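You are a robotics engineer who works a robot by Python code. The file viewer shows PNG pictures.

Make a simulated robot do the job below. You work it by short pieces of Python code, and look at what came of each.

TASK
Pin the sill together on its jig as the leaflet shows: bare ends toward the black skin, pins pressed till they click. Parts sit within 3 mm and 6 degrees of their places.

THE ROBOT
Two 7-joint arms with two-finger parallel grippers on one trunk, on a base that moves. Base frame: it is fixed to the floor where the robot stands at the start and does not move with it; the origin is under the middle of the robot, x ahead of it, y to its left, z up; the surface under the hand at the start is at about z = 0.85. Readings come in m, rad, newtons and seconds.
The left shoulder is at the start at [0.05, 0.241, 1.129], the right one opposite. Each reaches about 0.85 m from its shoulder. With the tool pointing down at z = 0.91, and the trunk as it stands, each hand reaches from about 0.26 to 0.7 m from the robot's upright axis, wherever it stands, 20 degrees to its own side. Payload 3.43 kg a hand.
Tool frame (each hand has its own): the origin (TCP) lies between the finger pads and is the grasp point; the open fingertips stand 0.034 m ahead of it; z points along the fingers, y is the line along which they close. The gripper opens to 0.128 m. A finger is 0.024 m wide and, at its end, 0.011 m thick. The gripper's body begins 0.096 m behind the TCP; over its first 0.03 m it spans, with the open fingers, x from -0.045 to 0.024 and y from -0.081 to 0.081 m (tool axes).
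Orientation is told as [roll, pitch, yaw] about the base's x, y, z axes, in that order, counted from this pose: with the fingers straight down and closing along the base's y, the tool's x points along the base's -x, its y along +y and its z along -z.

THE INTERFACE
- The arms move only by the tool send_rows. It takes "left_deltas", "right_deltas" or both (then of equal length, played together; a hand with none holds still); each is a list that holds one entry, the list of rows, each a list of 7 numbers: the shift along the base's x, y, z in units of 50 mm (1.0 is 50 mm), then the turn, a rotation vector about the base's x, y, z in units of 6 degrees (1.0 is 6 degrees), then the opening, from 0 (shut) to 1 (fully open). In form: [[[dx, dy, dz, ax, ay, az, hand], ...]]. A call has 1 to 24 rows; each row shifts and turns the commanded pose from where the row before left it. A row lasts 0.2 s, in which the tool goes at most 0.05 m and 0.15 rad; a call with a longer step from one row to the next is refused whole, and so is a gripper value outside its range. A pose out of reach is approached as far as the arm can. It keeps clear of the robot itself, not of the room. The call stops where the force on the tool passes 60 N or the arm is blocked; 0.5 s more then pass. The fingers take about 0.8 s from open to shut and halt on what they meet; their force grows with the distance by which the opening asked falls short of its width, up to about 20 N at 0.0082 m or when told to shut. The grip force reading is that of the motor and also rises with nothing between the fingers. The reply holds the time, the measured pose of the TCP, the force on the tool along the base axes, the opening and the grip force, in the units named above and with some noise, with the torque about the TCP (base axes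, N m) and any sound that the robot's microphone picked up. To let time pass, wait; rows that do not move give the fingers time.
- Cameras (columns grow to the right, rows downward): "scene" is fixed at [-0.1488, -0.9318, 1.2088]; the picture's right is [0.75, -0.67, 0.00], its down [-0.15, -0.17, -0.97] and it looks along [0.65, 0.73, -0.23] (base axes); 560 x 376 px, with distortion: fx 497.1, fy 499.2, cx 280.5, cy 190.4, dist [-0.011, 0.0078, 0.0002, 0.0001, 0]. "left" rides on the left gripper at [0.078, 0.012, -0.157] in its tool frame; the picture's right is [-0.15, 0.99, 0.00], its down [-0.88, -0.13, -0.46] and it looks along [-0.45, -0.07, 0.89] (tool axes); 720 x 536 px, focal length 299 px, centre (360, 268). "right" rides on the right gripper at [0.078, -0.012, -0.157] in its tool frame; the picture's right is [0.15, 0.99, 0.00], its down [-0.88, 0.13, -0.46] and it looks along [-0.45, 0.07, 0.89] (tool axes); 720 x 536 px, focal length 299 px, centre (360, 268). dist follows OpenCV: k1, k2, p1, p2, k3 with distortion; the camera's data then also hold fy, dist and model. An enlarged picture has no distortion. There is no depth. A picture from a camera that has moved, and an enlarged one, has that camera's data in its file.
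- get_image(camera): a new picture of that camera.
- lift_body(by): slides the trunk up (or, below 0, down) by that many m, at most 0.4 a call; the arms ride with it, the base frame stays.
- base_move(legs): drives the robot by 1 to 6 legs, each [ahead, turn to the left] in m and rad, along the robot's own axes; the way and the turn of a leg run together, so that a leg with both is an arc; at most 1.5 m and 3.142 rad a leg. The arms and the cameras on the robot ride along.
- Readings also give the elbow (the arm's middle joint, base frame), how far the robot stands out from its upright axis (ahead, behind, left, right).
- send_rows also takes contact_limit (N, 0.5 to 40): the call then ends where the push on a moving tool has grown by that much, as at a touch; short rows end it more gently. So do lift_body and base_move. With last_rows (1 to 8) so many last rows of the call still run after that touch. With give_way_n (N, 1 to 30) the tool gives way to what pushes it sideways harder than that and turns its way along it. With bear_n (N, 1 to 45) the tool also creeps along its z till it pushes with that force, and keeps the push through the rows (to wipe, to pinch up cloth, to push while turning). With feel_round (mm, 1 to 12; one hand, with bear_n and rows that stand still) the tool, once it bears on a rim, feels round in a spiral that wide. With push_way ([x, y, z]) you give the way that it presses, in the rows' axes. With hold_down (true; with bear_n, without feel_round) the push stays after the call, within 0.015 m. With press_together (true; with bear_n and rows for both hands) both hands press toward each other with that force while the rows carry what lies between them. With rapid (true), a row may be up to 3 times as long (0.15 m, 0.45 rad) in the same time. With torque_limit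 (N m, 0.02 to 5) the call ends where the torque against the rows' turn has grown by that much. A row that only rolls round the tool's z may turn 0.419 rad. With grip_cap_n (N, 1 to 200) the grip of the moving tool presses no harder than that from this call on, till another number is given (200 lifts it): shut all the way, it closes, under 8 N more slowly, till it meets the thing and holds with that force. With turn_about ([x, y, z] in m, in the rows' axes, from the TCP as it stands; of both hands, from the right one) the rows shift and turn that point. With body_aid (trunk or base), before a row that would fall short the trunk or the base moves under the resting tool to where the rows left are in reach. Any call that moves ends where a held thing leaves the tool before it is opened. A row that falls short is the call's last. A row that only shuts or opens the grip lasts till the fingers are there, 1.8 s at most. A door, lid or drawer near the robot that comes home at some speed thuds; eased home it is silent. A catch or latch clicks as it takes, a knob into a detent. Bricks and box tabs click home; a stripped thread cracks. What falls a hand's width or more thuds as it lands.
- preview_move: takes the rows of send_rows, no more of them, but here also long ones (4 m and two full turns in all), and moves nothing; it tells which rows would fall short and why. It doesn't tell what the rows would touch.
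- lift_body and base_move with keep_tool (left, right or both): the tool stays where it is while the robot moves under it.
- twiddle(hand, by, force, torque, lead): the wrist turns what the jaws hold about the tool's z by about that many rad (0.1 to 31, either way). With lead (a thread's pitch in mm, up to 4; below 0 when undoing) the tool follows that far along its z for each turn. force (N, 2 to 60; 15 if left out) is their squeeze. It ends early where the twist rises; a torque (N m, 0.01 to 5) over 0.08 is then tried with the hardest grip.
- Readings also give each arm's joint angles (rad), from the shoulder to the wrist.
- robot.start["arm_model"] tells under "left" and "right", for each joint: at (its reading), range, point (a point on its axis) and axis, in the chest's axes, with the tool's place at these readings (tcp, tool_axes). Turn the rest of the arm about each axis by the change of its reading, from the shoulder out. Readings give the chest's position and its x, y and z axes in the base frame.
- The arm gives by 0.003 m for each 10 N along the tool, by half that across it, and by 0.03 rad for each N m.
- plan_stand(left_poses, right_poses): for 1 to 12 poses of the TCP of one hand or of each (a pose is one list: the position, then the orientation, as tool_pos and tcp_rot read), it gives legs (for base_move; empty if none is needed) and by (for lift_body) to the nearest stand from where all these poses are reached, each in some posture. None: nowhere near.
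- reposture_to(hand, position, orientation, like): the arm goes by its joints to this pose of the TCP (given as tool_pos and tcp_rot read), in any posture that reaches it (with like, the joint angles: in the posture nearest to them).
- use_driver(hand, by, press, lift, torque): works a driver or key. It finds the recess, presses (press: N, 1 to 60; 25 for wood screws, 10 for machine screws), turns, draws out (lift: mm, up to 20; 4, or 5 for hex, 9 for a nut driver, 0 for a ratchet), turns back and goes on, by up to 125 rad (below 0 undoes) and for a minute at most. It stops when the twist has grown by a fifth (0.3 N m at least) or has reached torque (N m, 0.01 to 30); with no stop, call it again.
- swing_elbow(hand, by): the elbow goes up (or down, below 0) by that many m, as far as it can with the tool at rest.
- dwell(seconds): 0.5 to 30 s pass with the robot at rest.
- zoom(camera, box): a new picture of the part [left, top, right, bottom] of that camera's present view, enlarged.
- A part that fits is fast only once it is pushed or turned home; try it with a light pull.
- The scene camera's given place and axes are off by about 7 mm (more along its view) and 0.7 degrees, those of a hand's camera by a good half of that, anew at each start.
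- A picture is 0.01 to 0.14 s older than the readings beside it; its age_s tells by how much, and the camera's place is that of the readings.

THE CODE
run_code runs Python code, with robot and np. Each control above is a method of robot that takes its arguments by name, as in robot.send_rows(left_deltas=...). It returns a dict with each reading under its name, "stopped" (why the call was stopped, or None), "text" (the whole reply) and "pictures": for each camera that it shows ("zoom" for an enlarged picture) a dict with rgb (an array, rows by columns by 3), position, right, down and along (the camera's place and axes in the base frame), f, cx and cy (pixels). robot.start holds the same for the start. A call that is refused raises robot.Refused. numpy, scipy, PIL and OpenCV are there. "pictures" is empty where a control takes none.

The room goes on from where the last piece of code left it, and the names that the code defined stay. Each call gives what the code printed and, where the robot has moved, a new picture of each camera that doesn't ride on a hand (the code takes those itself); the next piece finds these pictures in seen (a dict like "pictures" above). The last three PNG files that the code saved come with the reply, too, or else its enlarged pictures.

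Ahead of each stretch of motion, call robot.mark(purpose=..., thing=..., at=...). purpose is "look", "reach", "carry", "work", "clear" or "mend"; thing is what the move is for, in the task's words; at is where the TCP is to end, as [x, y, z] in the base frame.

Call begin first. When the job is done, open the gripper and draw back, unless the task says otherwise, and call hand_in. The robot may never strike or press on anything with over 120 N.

Request:
begin()

```text
The code runs in /workdir/runs/start0.
t: 0.0
left_tool_pos: [0.3722, -0.0098, 1.2212]
left_tcp_rot: [0.001, 0.001, 0.001]
left_ft_force: [0.0, -0.3, -0.2]
left_wrist_torque: [-0.01, 0.02, -0.03]
left_opening: 0.1279
left_grasp_force: 0.1
left_joint angles: [2.286, 0.093, -1.447, 1.211, 2.217, -1.953, 1.295]
left_elbow: [0.2826, 0.2489, 1.338]
right_tool_pos: [0.3684, -0.3498, 1.2037]
right_tcp_rot: [0.001, 0.0, 0.0]
right_ft_force: [-0.2, 0.3, 0.0]
right_wrist_torque: [0.01, -0.02, 0.0]
right_opening: 0.128
right_grasp_force: 0.0
right_joint angles: [-0.166, 2.34, 0.607, 1.576, -0.775, 1.838, -2.712]
right_elbow: [0.1036, -0.4548, 1.3496]
trunk travel left (down, up): [-0.3, 0.101]
robot x, y, heading: [-0.0008, 0.0014, 0.003]
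stands out: [0.418, 0.28, 0.314, 0.529]
chest position: [0.0008, -0.0003, 1.129]
chest axes: [[1.0, 0.0, 0.0], [0.0, 1.0, 0.0], [0.0, 0.0, 1.0]]
at 0 s; pictures: scene
```

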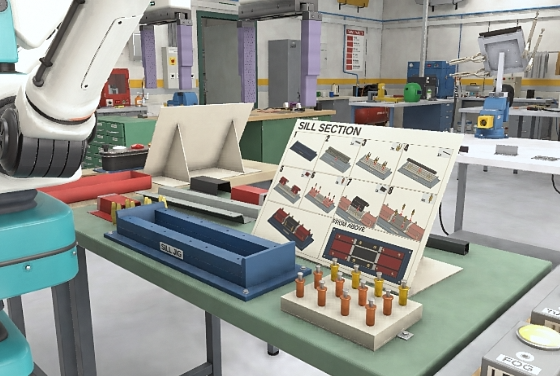

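```python
from PIL import Image
def save(p,name):
    Image.fromarray(np.asarray(p['rgb']).astype(np.uint8)).save(name)
def pic(cam,name=None):
    r=robot.get_image(camera=cam)
    p=r['pictures'][cam]
    if name: save(p,name)
    return p
def zoom(cam,box,name=None):
    r=robot.zoom(camera=cam,box=box)
    p=r['pictures']['zoom']
    if name: save(p,name)
    return p
L0=pic('left','L0.png');R0=pic('right','R0.png')
z=zoom('scene',[250,110,470,300],'z1.png')
print(z['rgb'].shape,{k:v for k,v in L0.items() if k!='rgb'},{k:v for k,v in R0.items() if k!='rgb'})
print(robot.start.keys())
print(robot.start['arm_model'])
```

```text
(375, 560, 3) {'position': array([0.2947, 0.0024, 1.3779]), 'right': array([ 1.466e-01,  9.892e-01, -6.000e-04]), 'down': array([ 0.8801, -0.1301,  0.4566]), 'along': array([ 0.4516, -0.0675, -0.8896]), 'f': 299.1, 'cx': 360.0, 'cy': 268.0, 'age_s': 0.02} {'position': array([ 0.2898, -0.361 ,  1.3614]), 'right': array([-0.1477,  0.989 ,  0.0017]), 'down': array([0.8803, 0.1306, 0.4559]), 'along': array([ 0.4507,  0.0688, -0.89  ]), 'f': 299.1, 'cx': 360.0, 'cy': 268.0, 'age_s': 0.03}
dict_keys(['stopped', 'text', 't', 'left_tool_pos', 'left_tcp_rot', 'left_ft_force', 'left_wrist_torque', 'left_opening', 'left_grasp_force', 'left_joint angles', 'left_elbow', 'right_tool_pos', 'right_tcp_rot', 'right_ft_force', 'right_wrist_torque', 'right_opening', 'right_grasp_force', 'right_joint angles', 'right_elbow', 'trunk travel left (down, up)', 'robot x, y, heading', 'stands out', 'chest position', 'chest axes', 'pictures', 'arm_model'])
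{'left': {'at': [2.28673, 0.09233, -1.44635, 1.21126, 2.21587, -1.9539, 1.29521], 'range': [[-1.15192, 2.96706], [-0.40143, 2.56563], [-2.56563, 2.56563], [0.03491, 2.51327], [-2.86234, 2.86234], [-2.00713, 2.00713], [-3.00197, 3.00197]], 'point': [[0.05, 0.1767, 0.0], [0.05, 0.2411, 0.0], [0.1199, 0.2497, 0.0608], [0.2826, 0.25, 0.2057], [0.3211, 0.173, 0.2527], [0.3726, -0.0091, 0.329], [0.3726, -0.0091, 0.274]], 'axis': [[0.0, -1.0, 0.0], [-0.6563, 0.0, 0.7545], [-0.7513, -0.0922, -0.6535], [0.6599, -0.1236, -0.7411], [-0.2526, 0.8924, -0.3738], [-0.9622, -0.2724, 0.0001], [0.0, 0.0001, 1.0]], 'slides': [False, False, False, False, False, False, False], 'tcp': [0.3726, -0.0091, 0.093], 'tool_axes': [[-1.0, -0.0002, 0.0], [-0.0002, 1.0, -0.0001], [0.0, -0.0001, -1.0]]}, 'right': {'at': [-0.16581, 2.34118, 0.60685, 1.57586, -0.77528, 1.83853, -2.71277], 'range': [[-1.15192, 2.96706], [-0.40143, 2.56563], [-2.56563, 2.56563], [0.03491, 2.51327], [-2.86234, 2.86234], [-2.00713, 2.00713], [-3.00197, 3.00197]], 'point': [[0.05, -0.1768, 0.0], [0.05, -0.2412, 0.0], [0.0607, -0.3079, 0.0639], [0.1032, -0.4557, 0.2183], [0.1898, -0.4315, 0.2575], [0.3687, -0.3498, 0.3114], [0.3687, -0.3497, 0.2564]], 'axis': [[0.0, -1.0, 0.0], [-0.9863, 0.0, 0.165], [0.1149, -0.7177, 0.6869], [-0.4652, 0.5721, 0.6755], [0.8771, 0.4008, 0.2647], [-0.4158, 0.9095, 0.0008], [-0.0002, 0.0008, -1.0]], 'slides': [False, False, False, False, False, False, False], 'tcp': [0.3686, -0.3496, 0.0754], 'tool_axes': [[-1.0, 0.0, 0.0002], [0.0, 1.0, 0.0008], [-0.0002, 0.0008, -1.0]]}}
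at 0 s; pictures: L0.png, R0.png, z1.png
```

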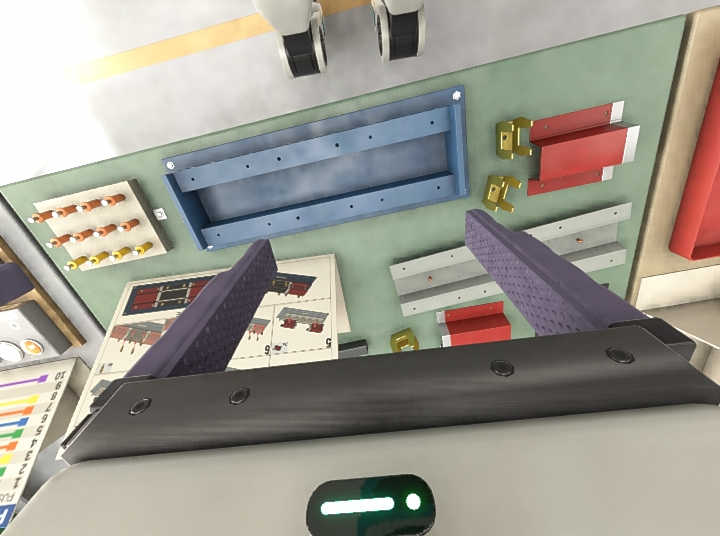

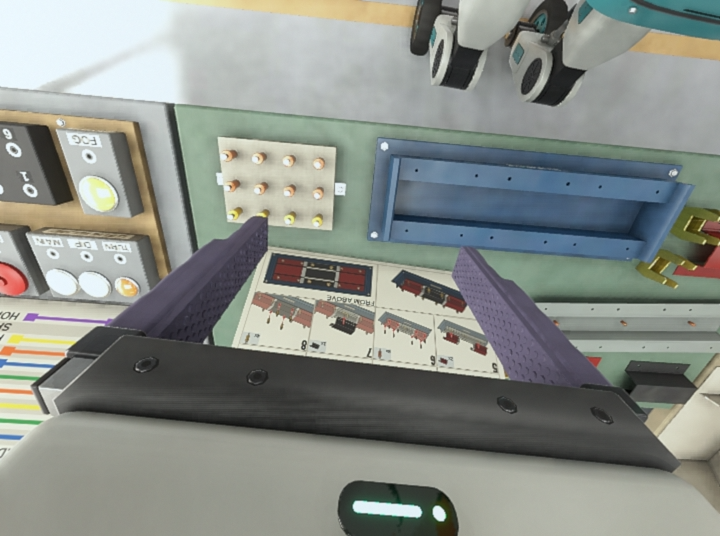

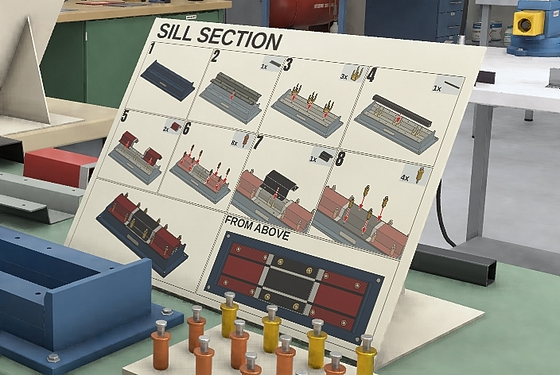

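```python
z=zoom('scene',[280,125,370,185],'z1.png')
z=zoom('scene',[360,130,460,197],'z2.png')
z=zoom('scene',[265,160,355,220],'z3.png')
```

```text
at 0 s; pictures: z1.png, z2.png, z3.png
```

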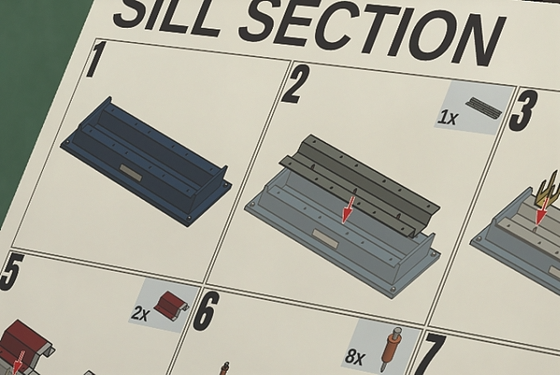

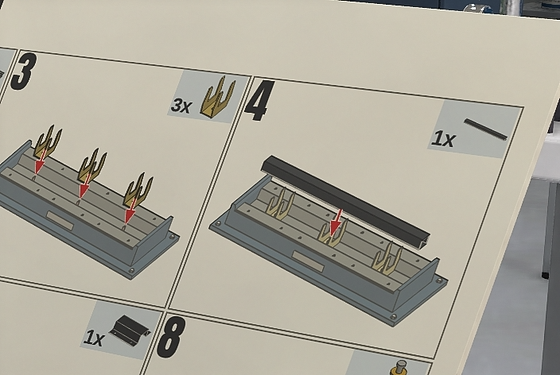

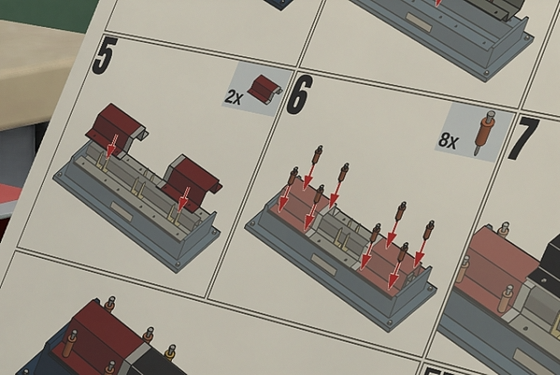

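```python
z=zoom('scene',[335,175,435,242],'z1.png')
z=zoom('scene',[320,215,420,282],'z2.png')
z=zoom('scene',[250,195,340,255],'z3.png')
```

```text
at 0 s; pictures: z1.png, z2.png, z3.png
```

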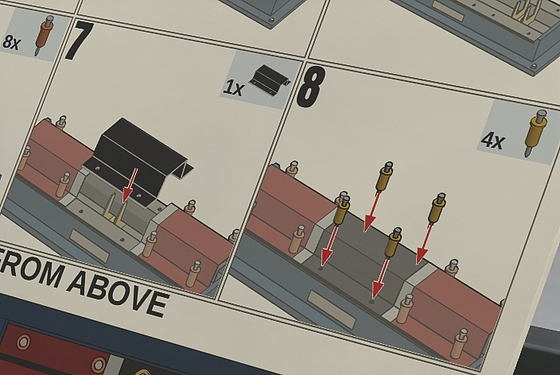

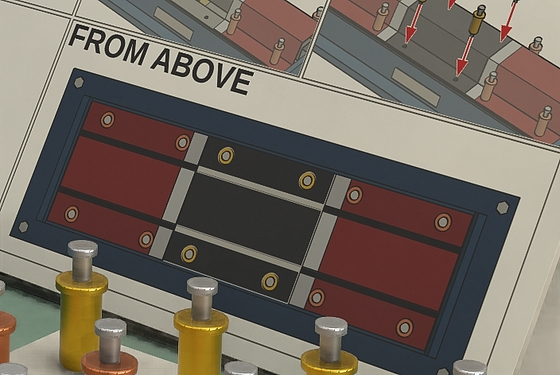

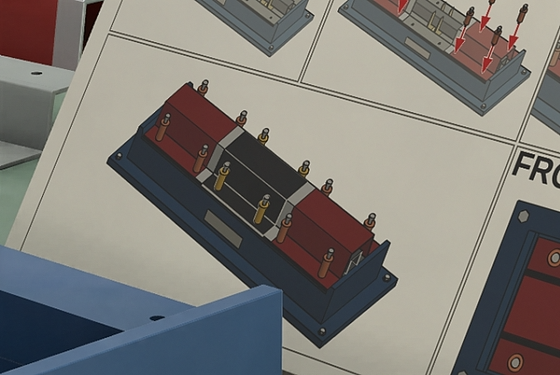

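```python
z=zoom('left',[460,80,660,230],'z1.png')
z=zoom('left',[370,190,650,400],'z2.png')
z=zoom('left',[150,60,480,300],'z3.png')
print(z['rgb'].shape)
```

```text
(536, 720, 3)
at 0 s; pictures: z1.png, z2.png, z3.png
```

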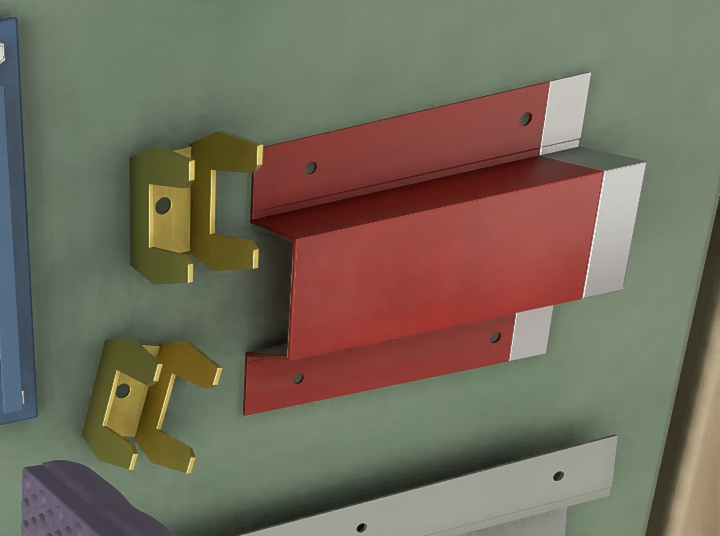

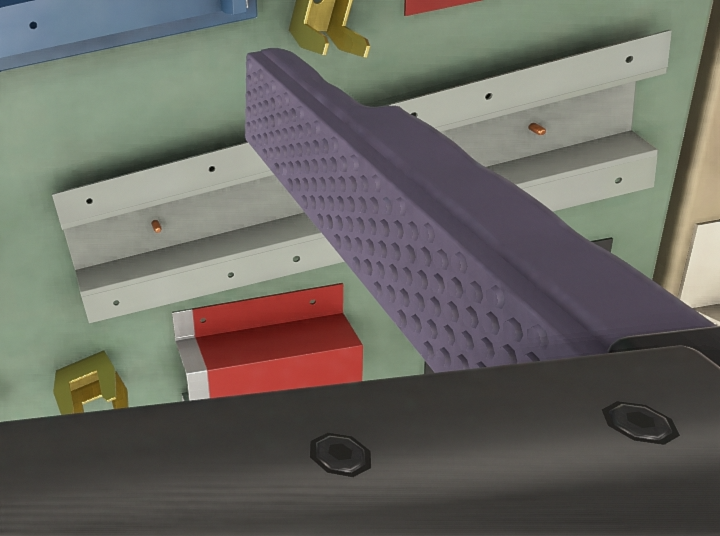

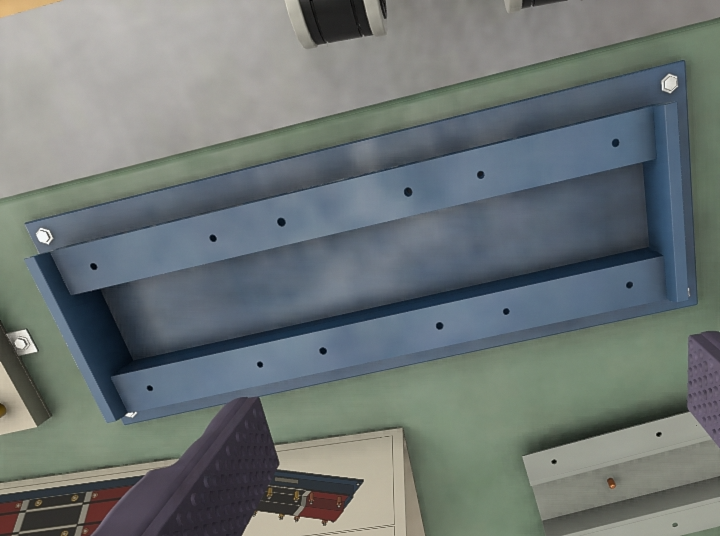

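```python
z=zoom('scene',[80,160,200,240],'z1.png')
z=zoom('scene',[170,155,290,235],'z2.png')
z=zoom('right',[520,240,720,420],'z3.png')
```

```text
at 0 s; pictures: z1.png, z2.png, z3.png
```

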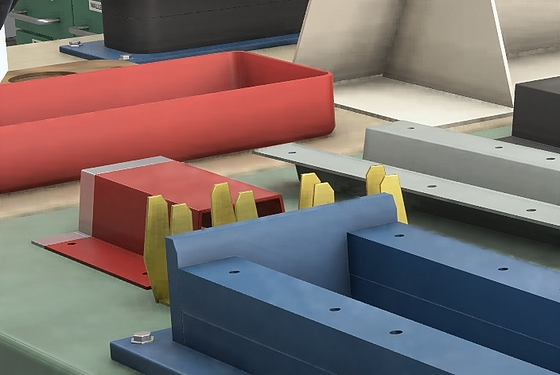

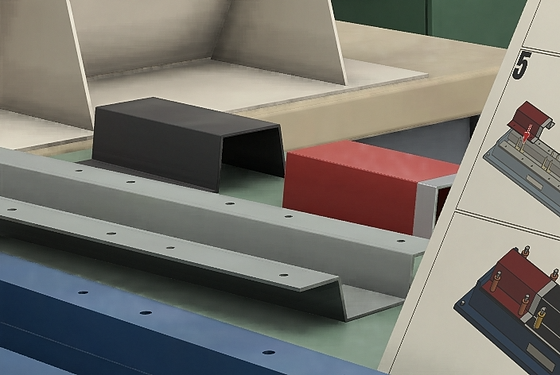

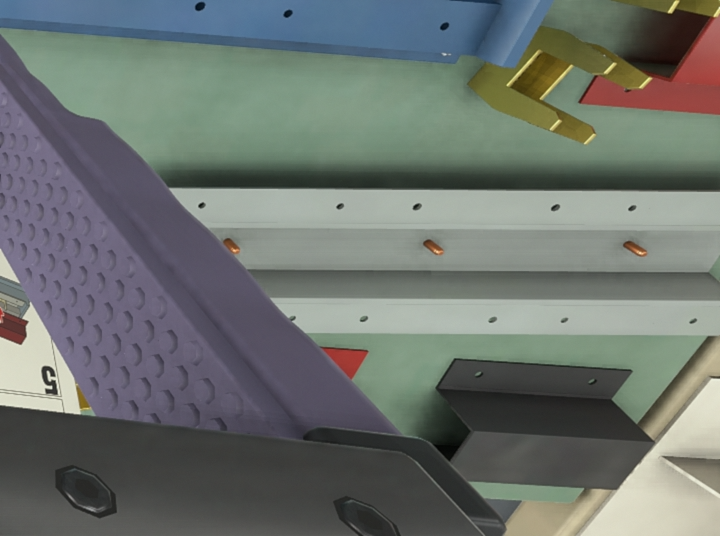

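```python
import cv2
from PIL import ImageDraw
def ray(p,u,v):
    d=np.array(p['along'])+(u-p['cx'])/p['f']*np.array(p['right'])+(v-p['cy'])/p.get('fy',p['f'])*np.array(p['down'])
    return np.array(p['position']),d
def onz(p,u,v,z):
    o,d=ray(p,u,v); return o+d*(z-o[2])/d[2]
def proj(p,P):
    P=np.asarray(P,float)-np.array(p['position'])
    w=P@np.array(p['along'])
    return np.stack([p['cx']+p['f']*(P@np.array(p['right']))/w,p['cy']+p.get('fy',p['f'])*(P@np.array(p['down']))/w],-1)
def tri(obs):
    A=np.zeros((3,3));b=np.zeros(3)
    for p,u,v in obs:
        o,d=ray(p,u,v);d=d/np.linalg.norm(d);M=np.eye(3)-np.outer(d,d);A+=M;b+=M@o
    X=np.linalg.solve(A,b)
    return X,[np.round(proj(p,X)-[u,v],1) for p,u,v in obs]
def ortho(p,z,x0,x1,y0,y1,res=0.001,name=None,grid=0.05):
    # picture: up=+x, left=+y
    xs=np.arange(x1,x0,-res);ys=np.arange(y1,y0,-res)
    X,Y=np.meshgrid(xs,ys,indexing='ij')
    uv=proj(p,np.stack([X,Y,np.full_like(X,z)],-1)).astype(np.float32)
    im=cv2.remap(np.asarray(p['rgb']).astype(np.uint8),uv[...,0],uv[...,1],cv2.INTER_CUBIC)
    I=Image.fromarray(im);D=ImageDraw.Draw(I)
    if grid:
        for x in np.arange(np.ceil(x0/grid)*grid,x1,grid):
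            r=(x1-x)/res;D.line([(0,r),(8,r)],fill=(255,255,0));D.text((10,r-5),'%.3f'%x,fill=(255,0,255))
            for y in np.arange(np.ceil(y0/grid)*grid,y1,grid):
                c=(y1-y)/res;D.line([(c-2,r),(c+2,r)],fill=(255,0,255));D.line([(c,r-2),(c,r+2)],fill=(255,0,255))
        for y in np.arange(np.ceil(y0/grid)*grid,y1,grid):
            c=(y1-y)/res;D.text((c-12,2),'%.3f'%y,fill=(255,0,255))
    if name:I.save(name)
    return im
ortho(L0,0.85,0.2,0.95,-0.6,0.65,0.001,'o1.png')
ortho(R0,0.85,0.2,0.95,-0.6,0.65,0.001,'o2.png')
S0=pic('scene');print({k:v for k,v in S0.items() if k!='rgb'})
z=zoom('scene',[380,200,560,320],'z3.png');print({k:v for k,v in z.items() if k!='rgb'})
```

```text
{'position': array([-0.1488, -0.9318,  1.2088]), 'right': array([ 0.7452, -0.6668,  0.    ]), 'down': array([-0.1506, -0.1683, -0.9742]), 'along': array([ 0.6496,  0.726 , -0.2258]), 'f': 497.1, 'cx': 280.5, 'cy': 190.4, 'fy': 499.2, 'dist': array([-0.011 ,  0.0078,  0.0002,  0.0001,  0.    ]), 'model': 'radial', 'age_s': 0.065}
{'position': array([-0.1488, -0.9318,  1.2088]), 'right': array([ 0.7452, -0.6668,  0.    ]), 'down': array([-0.1506, -0.1683, -0.9742]), 'along': array([ 0.6496,  0.726 , -0.2258]), 'f': 1540.2, 'cx': -308.6, 'cy': -27.6, 'age_s': 0.065}
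at 0 s; pictures: o1.png, o2.png, z3.png
```

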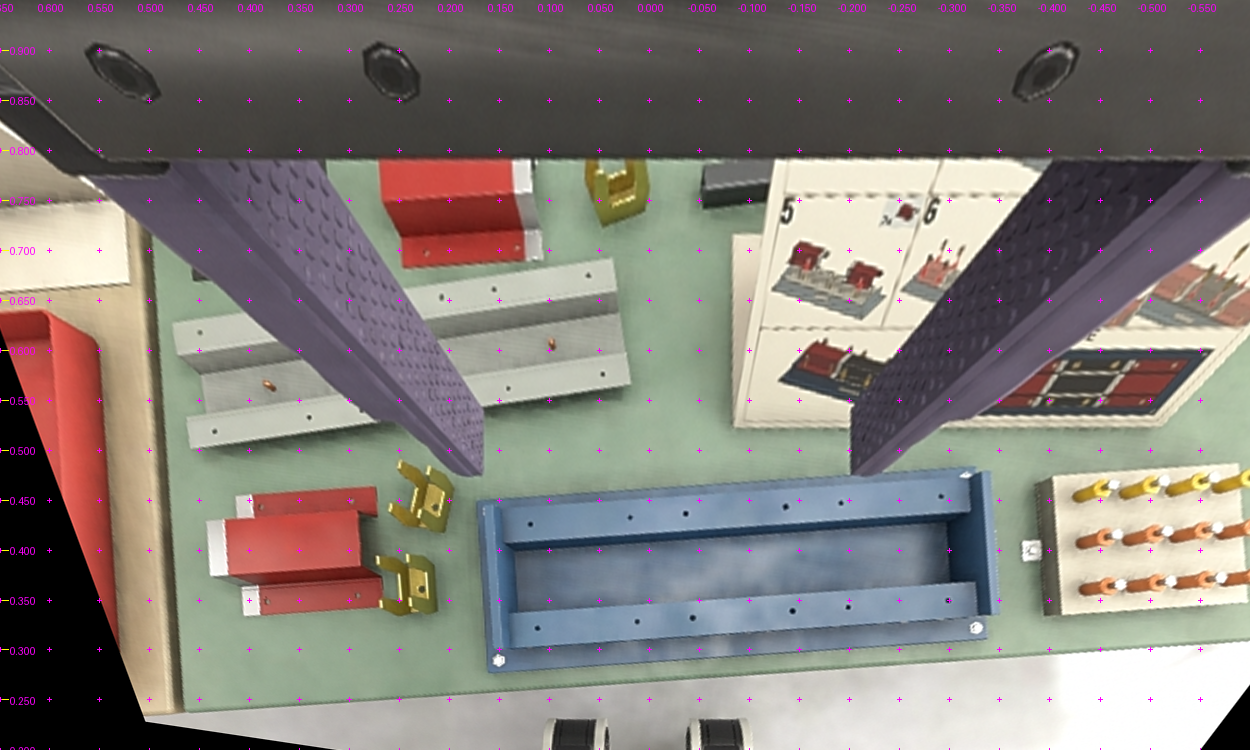

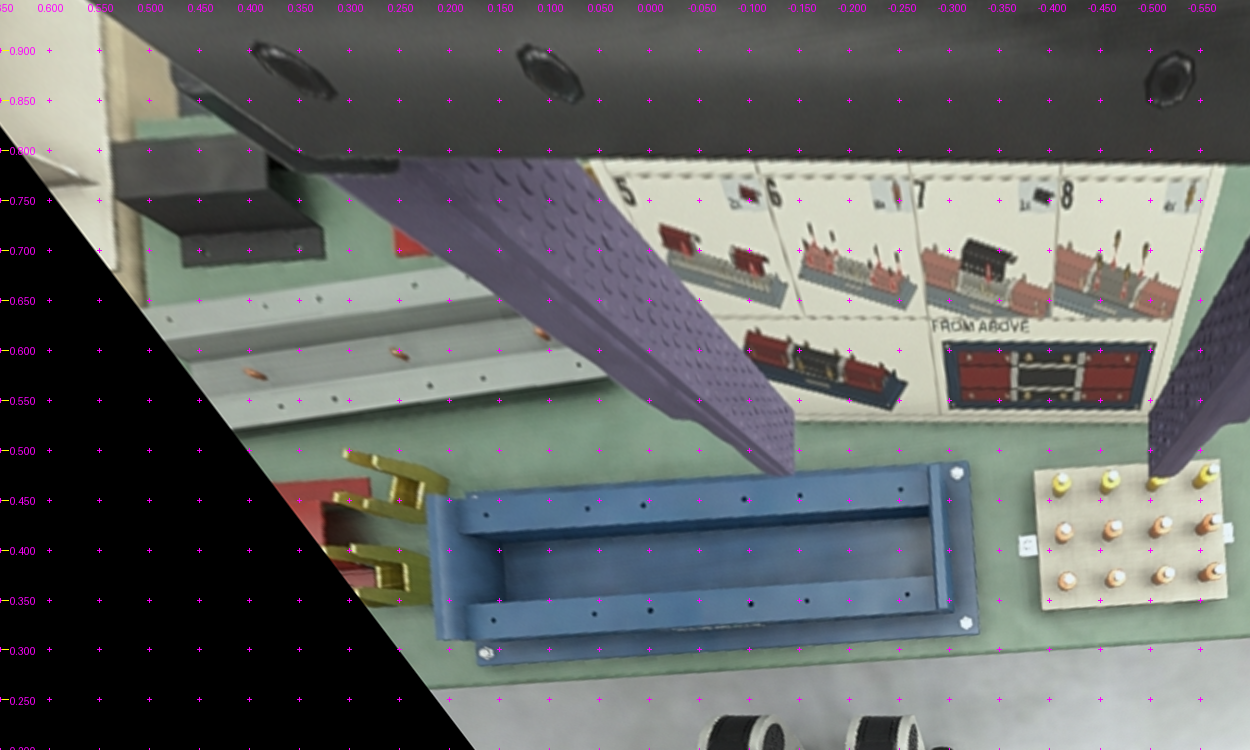

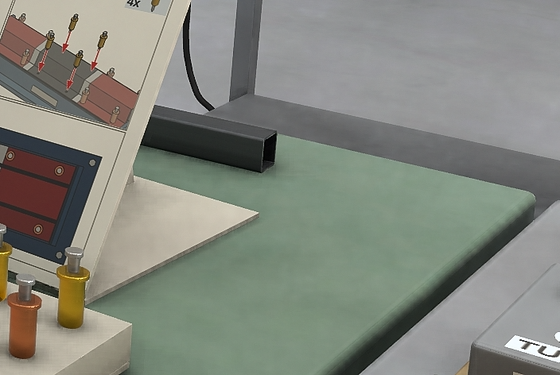

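```python
import time,pickle
def mosaic(cam,box,k=4,name=None):
    W,H=(560,376) if cam=='scene' else (720,536)
    tw,th=W/k,H/k
    l,t,r,b=box
    tiles=[]
    nx=int(np.ceil((r-l)/(tw-4)));ny=int(np.ceil((b-t)/(th-4)))
    for j in range(ny):
        for i in range(nx):
            x=min(l+i*(tw-4),W-tw);y=min(t+j*(th-4),H-th)
            tiles.append(zoom(cam,[float(x),float(y),float(x+tw),float(y+th)]))
    f0,cx0,cy0=(497.1,280.5,190.4) if cam=='scene' else (299.1,360.,268.)
    F=f0*k;cx=(cx0-l)*k;cy=(cy0-t)*k
    w,h=int((r-l)*k),int((b-t)*k)
    out=np.zeros((h,w,3),np.uint8)
    for T in tiles:
        s=F/T['f']
        M=np.array([[s,0,cx-s*T['cx']],[0,s,cy-s*T['cy']]])
        im=cv2.warpAffine(np.asarray(T['rgb']).astype(np.uint8),M,(w,h),flags=cv2.INTER_CUBIC)
        m=np.ones(T['rgb'].shape[:2],np.uint8);m[:2]=0;m[-2:]=0;m[:,:2]=0;m[:,-2:]=0
        m=cv2.warpAffine(m,M,(w,h),flags=cv2.INTER_NEAREST)>0
        out[m]=im[m]
    p={kk:np.mean([T[kk] for T in tiles],0) for kk in ['position','right','down','along']}
    p.update(rgb=out,f=F,cx=cx,cy=cy,cam=cam)
    if name: save(p,name)
    return p
t0=time.time()
ML0=mosaic('left',[20,60,660,370],4)
MR0=mosaic('right',[200,120,720,420],4)
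MS0=mosaic('scene',[70,100,480,360],5)
print(time.time()-t0)
save(ML0,'ML0.png');save(MR0,'MR0.png');save(MS0,'MS0.png')
T=zoom('left',[270,201,450,335]);print({k:v for k,v in T.items() if k!='rgb'})
T=zoom('left',[0,0,180,134]);print({k:v for k,v in T.items() if k!='rgb'})
```

```text
40.839537620544434
{'position': array([0.2947, 0.0024, 1.3779]), 'right': array([ 1.466e-01,  9.892e-01, -6.000e-04]), 'down': array([ 0.8801, -0.1301,  0.4566]), 'along': array([ 0.4516, -0.0675, -0.8896]), 'f': 1196.6, 'cx': 360.0, 'cy': 268.0, 'age_s': 0.02}
{'position': array([0.2947, 0.0024, 1.3779]), 'right': array([ 1.466e-01,  9.892e-01, -6.000e-04]), 'down': array([ 0.8801, -0.1301,  0.4566]), 'along': array([ 0.4516, -0.0675, -0.8896]), 'f': 1196.6, 'cx': 1440.0, 'cy': 1072.0, 'age_s': 0.02}
at 0 s; pictures: none, as the robot has not moved
```

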